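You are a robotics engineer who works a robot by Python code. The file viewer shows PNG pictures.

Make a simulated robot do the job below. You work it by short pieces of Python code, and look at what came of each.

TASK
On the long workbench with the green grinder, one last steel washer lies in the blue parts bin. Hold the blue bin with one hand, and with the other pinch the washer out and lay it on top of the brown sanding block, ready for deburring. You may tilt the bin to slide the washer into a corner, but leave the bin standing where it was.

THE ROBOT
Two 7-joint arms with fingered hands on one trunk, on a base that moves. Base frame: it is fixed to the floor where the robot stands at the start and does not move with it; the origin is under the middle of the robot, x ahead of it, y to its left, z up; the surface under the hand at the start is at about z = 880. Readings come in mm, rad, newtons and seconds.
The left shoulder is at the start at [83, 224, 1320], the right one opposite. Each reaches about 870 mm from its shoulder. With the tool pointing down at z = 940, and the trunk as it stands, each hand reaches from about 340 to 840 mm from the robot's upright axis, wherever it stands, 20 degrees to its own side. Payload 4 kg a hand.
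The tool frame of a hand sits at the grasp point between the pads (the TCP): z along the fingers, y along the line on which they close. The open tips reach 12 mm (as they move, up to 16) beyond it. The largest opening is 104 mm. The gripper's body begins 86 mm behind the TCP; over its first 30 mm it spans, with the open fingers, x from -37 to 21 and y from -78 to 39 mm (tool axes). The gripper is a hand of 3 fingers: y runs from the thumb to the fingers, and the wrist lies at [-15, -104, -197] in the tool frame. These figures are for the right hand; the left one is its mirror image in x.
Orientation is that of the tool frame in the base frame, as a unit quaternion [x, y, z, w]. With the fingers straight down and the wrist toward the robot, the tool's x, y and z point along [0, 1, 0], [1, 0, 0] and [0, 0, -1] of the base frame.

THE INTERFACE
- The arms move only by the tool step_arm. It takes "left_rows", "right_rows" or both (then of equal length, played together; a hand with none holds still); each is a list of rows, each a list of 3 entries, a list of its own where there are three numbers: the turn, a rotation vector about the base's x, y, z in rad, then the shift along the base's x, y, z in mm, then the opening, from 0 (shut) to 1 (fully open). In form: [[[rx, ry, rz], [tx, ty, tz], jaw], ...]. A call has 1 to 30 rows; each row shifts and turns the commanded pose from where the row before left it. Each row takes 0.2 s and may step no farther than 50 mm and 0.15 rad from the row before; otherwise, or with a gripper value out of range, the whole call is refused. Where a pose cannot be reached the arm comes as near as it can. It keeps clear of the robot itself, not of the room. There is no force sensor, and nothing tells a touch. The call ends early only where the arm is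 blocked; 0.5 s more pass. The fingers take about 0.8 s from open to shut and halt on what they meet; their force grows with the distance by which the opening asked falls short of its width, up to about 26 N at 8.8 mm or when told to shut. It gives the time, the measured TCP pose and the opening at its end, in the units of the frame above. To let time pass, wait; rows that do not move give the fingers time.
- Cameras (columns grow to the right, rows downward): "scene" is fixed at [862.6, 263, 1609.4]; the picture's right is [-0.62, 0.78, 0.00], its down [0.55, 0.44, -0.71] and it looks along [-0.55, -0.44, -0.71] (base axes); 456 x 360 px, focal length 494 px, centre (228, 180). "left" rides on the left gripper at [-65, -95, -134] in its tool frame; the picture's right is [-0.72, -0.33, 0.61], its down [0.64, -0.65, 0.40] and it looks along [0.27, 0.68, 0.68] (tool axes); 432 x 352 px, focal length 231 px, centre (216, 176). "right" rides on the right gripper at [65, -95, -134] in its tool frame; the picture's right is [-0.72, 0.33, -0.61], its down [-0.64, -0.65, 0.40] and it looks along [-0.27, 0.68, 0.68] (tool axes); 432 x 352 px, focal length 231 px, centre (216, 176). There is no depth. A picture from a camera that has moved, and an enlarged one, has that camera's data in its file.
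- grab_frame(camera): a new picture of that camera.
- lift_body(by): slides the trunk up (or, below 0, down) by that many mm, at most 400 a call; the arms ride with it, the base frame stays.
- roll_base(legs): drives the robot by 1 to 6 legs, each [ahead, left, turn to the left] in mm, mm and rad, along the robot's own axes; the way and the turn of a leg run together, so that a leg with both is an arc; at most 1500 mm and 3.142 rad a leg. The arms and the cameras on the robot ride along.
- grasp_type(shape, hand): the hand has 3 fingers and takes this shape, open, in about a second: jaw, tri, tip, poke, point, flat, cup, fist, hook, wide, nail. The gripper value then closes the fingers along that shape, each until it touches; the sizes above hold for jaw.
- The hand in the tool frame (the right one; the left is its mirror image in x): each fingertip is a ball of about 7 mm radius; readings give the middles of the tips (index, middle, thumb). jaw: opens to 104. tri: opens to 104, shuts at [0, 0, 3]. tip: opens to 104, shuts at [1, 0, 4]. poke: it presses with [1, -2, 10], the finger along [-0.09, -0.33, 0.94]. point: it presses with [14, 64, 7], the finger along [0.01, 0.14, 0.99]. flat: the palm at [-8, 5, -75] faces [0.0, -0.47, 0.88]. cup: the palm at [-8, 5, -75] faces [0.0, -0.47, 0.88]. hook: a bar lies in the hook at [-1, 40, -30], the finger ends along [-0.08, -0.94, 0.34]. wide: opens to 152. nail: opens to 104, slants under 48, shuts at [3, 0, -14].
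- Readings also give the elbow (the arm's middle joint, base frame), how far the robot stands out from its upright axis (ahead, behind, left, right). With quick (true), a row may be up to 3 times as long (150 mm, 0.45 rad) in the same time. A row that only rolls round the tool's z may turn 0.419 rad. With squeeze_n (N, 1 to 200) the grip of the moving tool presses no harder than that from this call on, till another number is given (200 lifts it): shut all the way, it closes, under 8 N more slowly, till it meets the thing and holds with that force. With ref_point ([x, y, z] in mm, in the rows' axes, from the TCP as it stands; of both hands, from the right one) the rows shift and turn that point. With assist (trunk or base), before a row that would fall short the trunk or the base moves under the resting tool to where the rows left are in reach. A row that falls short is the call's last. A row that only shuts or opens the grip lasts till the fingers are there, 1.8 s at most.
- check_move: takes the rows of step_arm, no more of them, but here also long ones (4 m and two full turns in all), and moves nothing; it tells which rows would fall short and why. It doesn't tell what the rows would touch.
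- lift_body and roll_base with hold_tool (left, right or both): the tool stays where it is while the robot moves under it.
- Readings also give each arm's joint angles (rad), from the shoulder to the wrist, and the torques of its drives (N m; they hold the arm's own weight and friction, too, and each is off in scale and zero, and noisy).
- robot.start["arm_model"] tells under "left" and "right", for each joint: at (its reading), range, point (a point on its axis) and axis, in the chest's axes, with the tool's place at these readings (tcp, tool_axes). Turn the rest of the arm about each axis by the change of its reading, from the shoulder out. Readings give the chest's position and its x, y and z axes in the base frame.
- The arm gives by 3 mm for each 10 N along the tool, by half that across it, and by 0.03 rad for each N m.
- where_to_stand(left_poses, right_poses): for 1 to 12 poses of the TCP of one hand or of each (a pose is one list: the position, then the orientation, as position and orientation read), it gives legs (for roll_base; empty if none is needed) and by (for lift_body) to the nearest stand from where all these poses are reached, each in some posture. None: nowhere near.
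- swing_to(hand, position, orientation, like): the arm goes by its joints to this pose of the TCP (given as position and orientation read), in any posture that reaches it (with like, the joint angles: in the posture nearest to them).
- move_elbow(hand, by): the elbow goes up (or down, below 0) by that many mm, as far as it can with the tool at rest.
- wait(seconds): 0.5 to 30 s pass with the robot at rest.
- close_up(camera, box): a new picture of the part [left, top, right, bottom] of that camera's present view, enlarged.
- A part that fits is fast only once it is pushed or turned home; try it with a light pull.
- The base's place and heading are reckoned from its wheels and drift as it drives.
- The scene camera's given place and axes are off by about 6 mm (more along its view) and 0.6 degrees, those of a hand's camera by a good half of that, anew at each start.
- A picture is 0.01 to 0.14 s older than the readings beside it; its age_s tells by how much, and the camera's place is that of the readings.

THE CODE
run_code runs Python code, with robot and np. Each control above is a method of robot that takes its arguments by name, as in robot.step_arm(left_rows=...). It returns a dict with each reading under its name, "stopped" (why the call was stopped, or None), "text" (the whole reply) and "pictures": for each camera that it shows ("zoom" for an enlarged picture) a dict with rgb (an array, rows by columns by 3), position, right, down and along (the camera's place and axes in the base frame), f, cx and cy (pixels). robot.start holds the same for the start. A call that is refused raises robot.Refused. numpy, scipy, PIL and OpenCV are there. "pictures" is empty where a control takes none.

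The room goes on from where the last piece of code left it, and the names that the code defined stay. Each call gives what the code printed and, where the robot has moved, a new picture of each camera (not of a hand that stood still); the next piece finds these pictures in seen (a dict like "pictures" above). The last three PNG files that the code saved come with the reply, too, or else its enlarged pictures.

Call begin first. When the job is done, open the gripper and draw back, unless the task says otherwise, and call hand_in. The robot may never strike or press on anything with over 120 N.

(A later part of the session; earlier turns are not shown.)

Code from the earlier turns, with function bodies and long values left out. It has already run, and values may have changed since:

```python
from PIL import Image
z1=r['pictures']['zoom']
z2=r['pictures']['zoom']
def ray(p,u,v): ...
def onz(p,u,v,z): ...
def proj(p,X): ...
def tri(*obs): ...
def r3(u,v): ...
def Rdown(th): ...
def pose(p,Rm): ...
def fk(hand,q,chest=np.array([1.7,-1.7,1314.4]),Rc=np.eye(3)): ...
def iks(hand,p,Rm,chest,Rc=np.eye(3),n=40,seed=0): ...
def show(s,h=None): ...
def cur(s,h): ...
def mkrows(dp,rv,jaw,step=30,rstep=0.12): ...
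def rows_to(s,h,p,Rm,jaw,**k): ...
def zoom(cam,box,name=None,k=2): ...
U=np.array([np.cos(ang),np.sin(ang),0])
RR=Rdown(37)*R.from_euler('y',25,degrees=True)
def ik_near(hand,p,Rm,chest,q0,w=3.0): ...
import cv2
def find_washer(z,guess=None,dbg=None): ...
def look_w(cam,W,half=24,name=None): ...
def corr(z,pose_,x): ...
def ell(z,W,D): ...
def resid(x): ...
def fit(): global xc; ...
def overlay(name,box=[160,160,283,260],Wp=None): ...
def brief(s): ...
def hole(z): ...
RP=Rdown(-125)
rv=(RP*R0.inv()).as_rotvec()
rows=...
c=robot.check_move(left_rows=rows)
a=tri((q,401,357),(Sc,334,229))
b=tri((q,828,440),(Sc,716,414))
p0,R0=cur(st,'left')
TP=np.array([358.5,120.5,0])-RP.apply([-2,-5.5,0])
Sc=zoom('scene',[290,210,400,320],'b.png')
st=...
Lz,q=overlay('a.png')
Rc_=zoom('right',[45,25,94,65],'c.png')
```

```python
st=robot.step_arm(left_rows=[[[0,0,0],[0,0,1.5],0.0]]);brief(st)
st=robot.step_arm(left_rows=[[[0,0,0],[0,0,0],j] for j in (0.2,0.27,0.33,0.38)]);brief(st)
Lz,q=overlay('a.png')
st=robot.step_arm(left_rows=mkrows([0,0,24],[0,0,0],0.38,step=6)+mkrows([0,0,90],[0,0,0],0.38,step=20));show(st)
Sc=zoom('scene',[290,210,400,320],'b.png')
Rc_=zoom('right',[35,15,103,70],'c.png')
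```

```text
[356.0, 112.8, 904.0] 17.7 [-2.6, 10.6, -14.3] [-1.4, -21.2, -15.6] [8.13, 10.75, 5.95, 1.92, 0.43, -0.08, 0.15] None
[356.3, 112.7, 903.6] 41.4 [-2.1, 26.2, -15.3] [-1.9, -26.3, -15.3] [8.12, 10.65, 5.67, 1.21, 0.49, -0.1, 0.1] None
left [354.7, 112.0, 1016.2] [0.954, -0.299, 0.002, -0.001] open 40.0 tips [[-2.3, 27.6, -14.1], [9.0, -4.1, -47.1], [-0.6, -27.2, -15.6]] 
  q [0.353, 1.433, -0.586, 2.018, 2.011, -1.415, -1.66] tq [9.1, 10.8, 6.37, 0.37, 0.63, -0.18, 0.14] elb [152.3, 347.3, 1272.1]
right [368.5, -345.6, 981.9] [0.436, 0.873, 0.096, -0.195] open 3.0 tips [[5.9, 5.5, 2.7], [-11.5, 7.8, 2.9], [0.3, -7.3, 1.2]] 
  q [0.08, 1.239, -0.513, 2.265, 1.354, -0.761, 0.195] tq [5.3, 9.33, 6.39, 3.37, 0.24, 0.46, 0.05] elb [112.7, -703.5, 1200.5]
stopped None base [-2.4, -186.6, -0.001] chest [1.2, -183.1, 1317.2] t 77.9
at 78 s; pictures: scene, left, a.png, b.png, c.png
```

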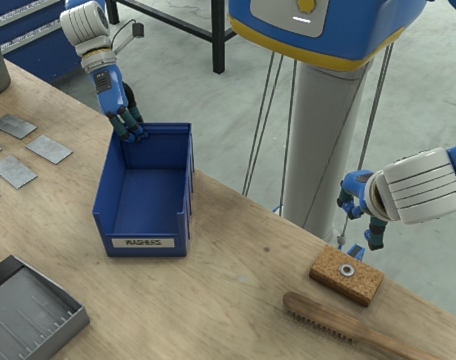

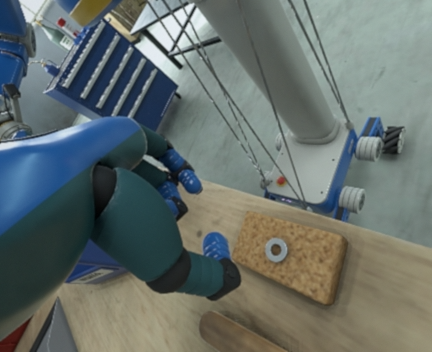

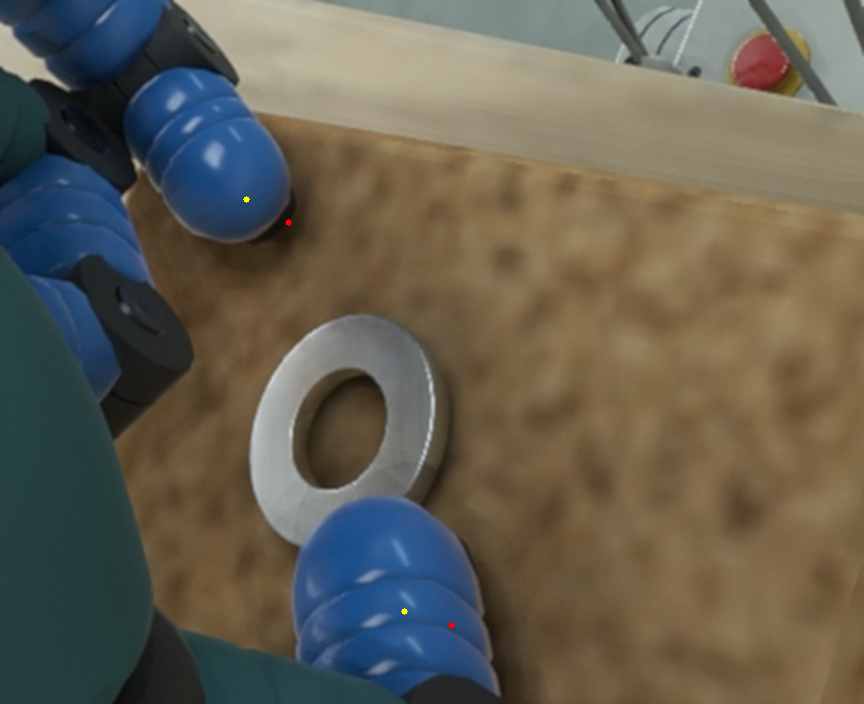

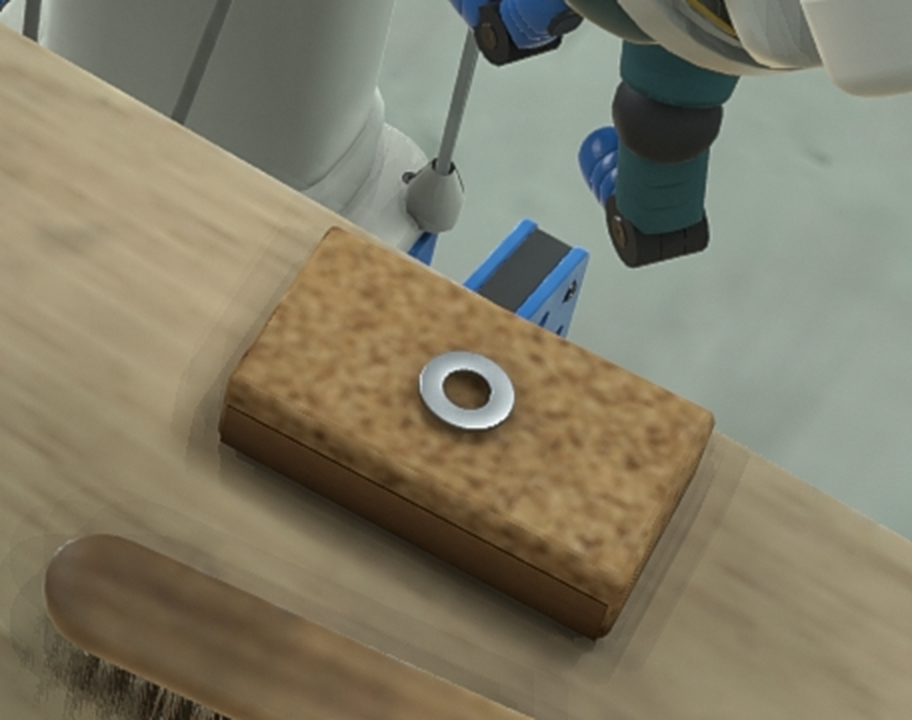

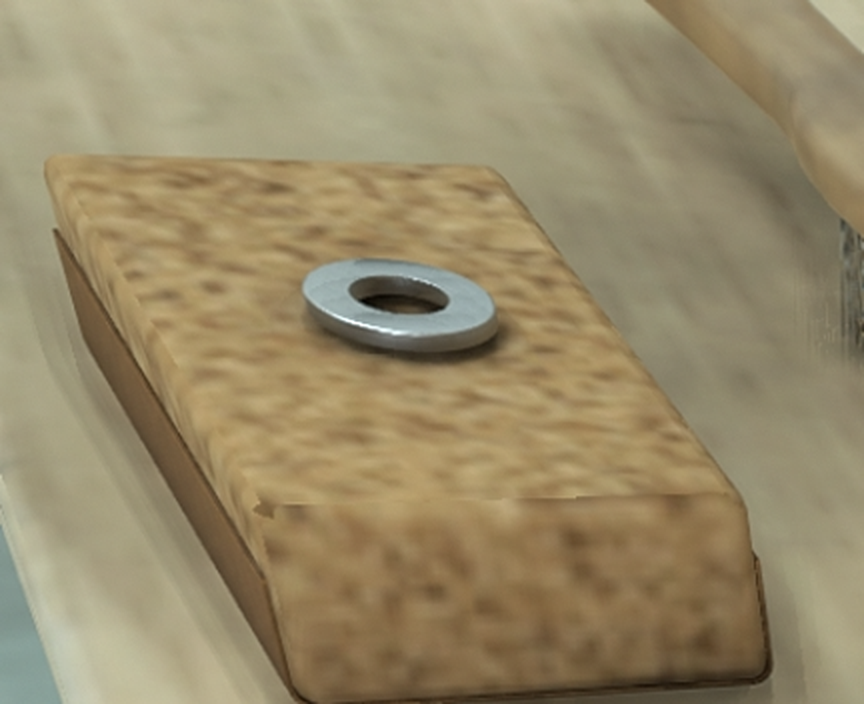

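```python
Wf,err=tri((Rc_,399,298),(Sc,467,389));print(Wf,err,ell(Rc_,Wf,24))
st=robot.step_arm(right_rows=mkrows(-3*U,[0,0,0],0.0,step=1.5))
st=robot.step_arm(right_rows=[[[0,0,0],[0,0,0],j] for j in (0.08,0.16,0.25,0.34,0.42,0.42)]);show(st,'right')
st=robot.step_arm(right_rows=mkrows([0,0,85],[0,0,0],0.42,step=12));show(st,'right')
rr=rows_to(st,'right',[410,-490,1150],RR,1.0,step=25);n=len(rr)
ll=[[[0,0,0],[40/n,60/n,110/n],1.0] for _ in range(n)]
c=robot.check_move(right_rows=rr,left_rows=ll);print(c['text'])
st=robot.step_arm(right_rows=rr,left_rows=ll,squeeze_n=200)
st=robot.wait(seconds=2);show(st)
Sb2=zoom('scene',[80,110,210,270])
Image.fromarray(np.hstack([z1['rgb'],Sb2['rgb']])).save('a.png')
Sc2=zoom('scene',[270,220,410,350])
Image.fromarray(np.hstack([z2['rgb'],Sc2['rgb']])).save('b.png')
im=cv2.resize(Rc_['rgb'],None,fx=2,fy=2,interpolation=cv2.INTER_LANCZOS4)
for t in np.linspace(0,2*np.pi,30): cv2.circle(im,tuple(int(a) for a in proj(Rc_,Wf+12*np.array([np.cos(t),np.sin(t),0]))),2,(0,255,0),-1)
Image.fromarray(im).save('c.png')
```

```text
[358.8 118.6 912.2] [0.7666074455876125, 0.7666074455875543] ((391.9054870605469, 294.8598327636719), (72.3286361694336, 195.82398986816406), 97.37779235839844)
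right [366.1, -348.3, 981.6] [0.436, 0.874, 0.095, -0.194] open 43.0 tips [[6.1, 29.5, 4.4], [-11.1, 29.4, 4.0], [0.1, -30.1, 3.1]] 
  q [0.07, 1.248, -0.51, 2.269, 1.361, -0.754, 0.188] tq [5.51, 9.55, 6.03, 3.2, 0.19, 0.6, 0.03] elb [110.5, -708.0, 1206.4]
stopped None base [-2.4, -186.6, -0.001] chest [1.2, -182.3, 1316.9] t 82.0
right [366.7, -348.2, 1066.0] [0.436, 0.874, 0.095, -0.194] open 43.0 tips [[6.1, 29.5, 4.4], [-11.1, 29.4, 4.0], [0.1, -30.1, 3.1]] 
  q [0.12, 1.393, -0.34, 2.386, 1.534, -0.82, 0.293] tq [5.97, 10.03, 6.78, 1.8, 0.22, 0.55, -0.03] elb [117.0, -720.1, 1256.0]
stopped None base [-2.4, -186.6, -0.001] chest [1.2, -182.3, 1316.9] t 84.0
every row is in reach
left fingertips at the last pose, as now bent (base frame): [[378.0, 151.0, 1141.0], [405.0, 171.0, 1174.0], [410.0, 195.0, 1142.0]]
right fingertips at the last pose, as now bent (base frame): [[429.0, -467.0, 1150.0], [438.0, -479.0, 1142.0], [385.0, -508.0, 1148.0]]
left [395.2, 172.2, 1127.4] [0.954, -0.299, 0.002, 0.0] open 98.4 tips [[-0.1, 58.8, 1.8], [8.5, -2.6, -46.7], [-1.2, -59.3, 0.6]] 
  q [0.496, 1.536, -0.456, 1.827, 2.213, -1.693, -1.717] tq [9.17, 12.43, 6.91, -0.39, 0.56, -0.15, 0.11] elb [157.4, 353.1, 1320.4]
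right [408.5, -491.4, 1150.0] [0.436, 0.873, 0.096, -0.193] open 104.0 tips [[4.9, 58.0, 2.6], [-10.7, 59.2, 4.0], [0.0, -59.0, 2.4]] 
  q [-0.164, 1.529, 0.199, 2.033, 2.115, -1.089, -0.222] tq [5.37, 12.21, 7.81, 0.46, 0.42, 0.41, 0.02] elb [78.0, -729.4, 1305.6]
stopped None base [-2.4, -186.6, -0.001] chest [0.8, -183.3, 1317.8] t 88.0
at 88 s; pictures: scene, right, left, a.png, b.png, c.png
```

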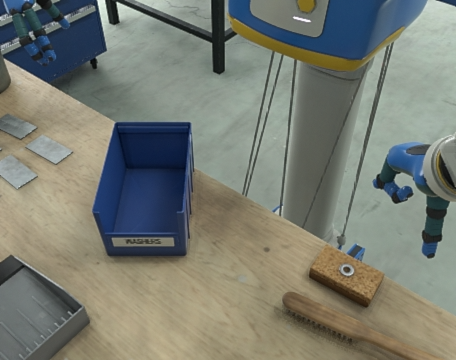

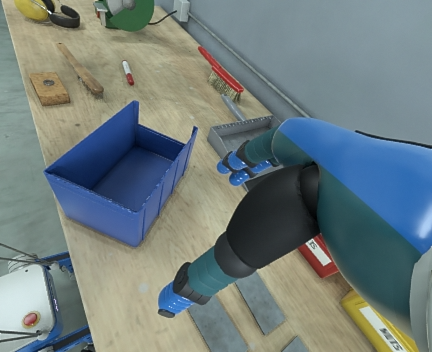

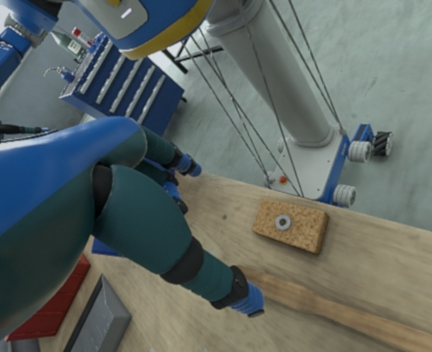

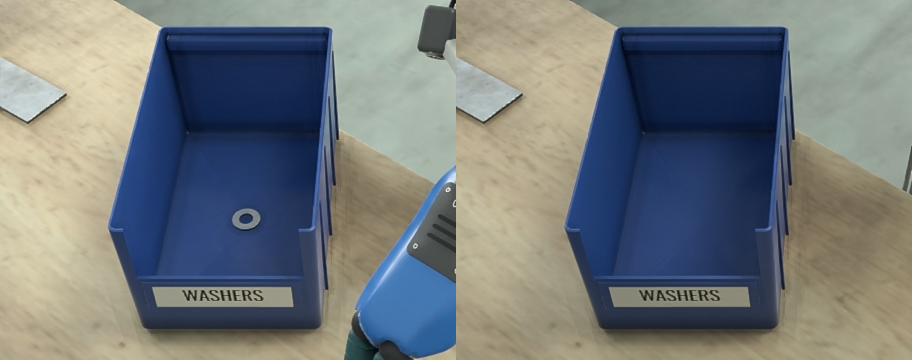

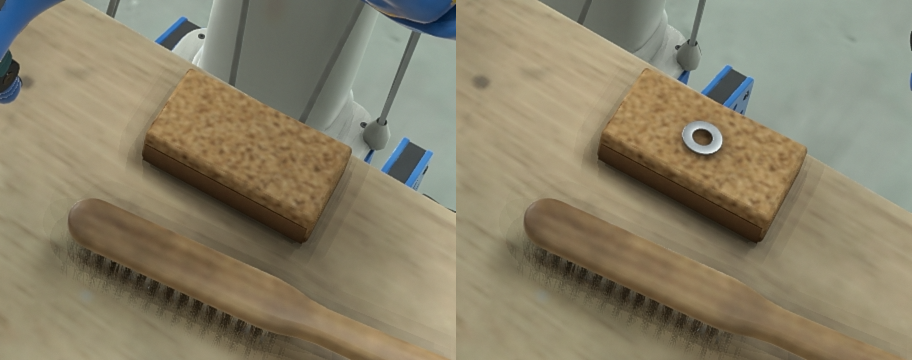

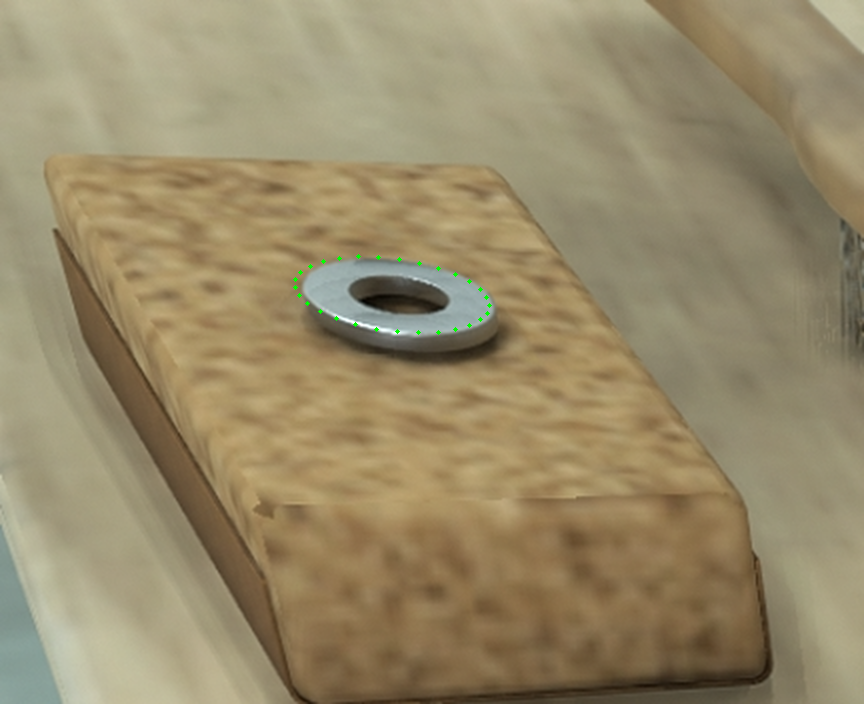

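Request:
hand_in()

```text
Handed in.
```

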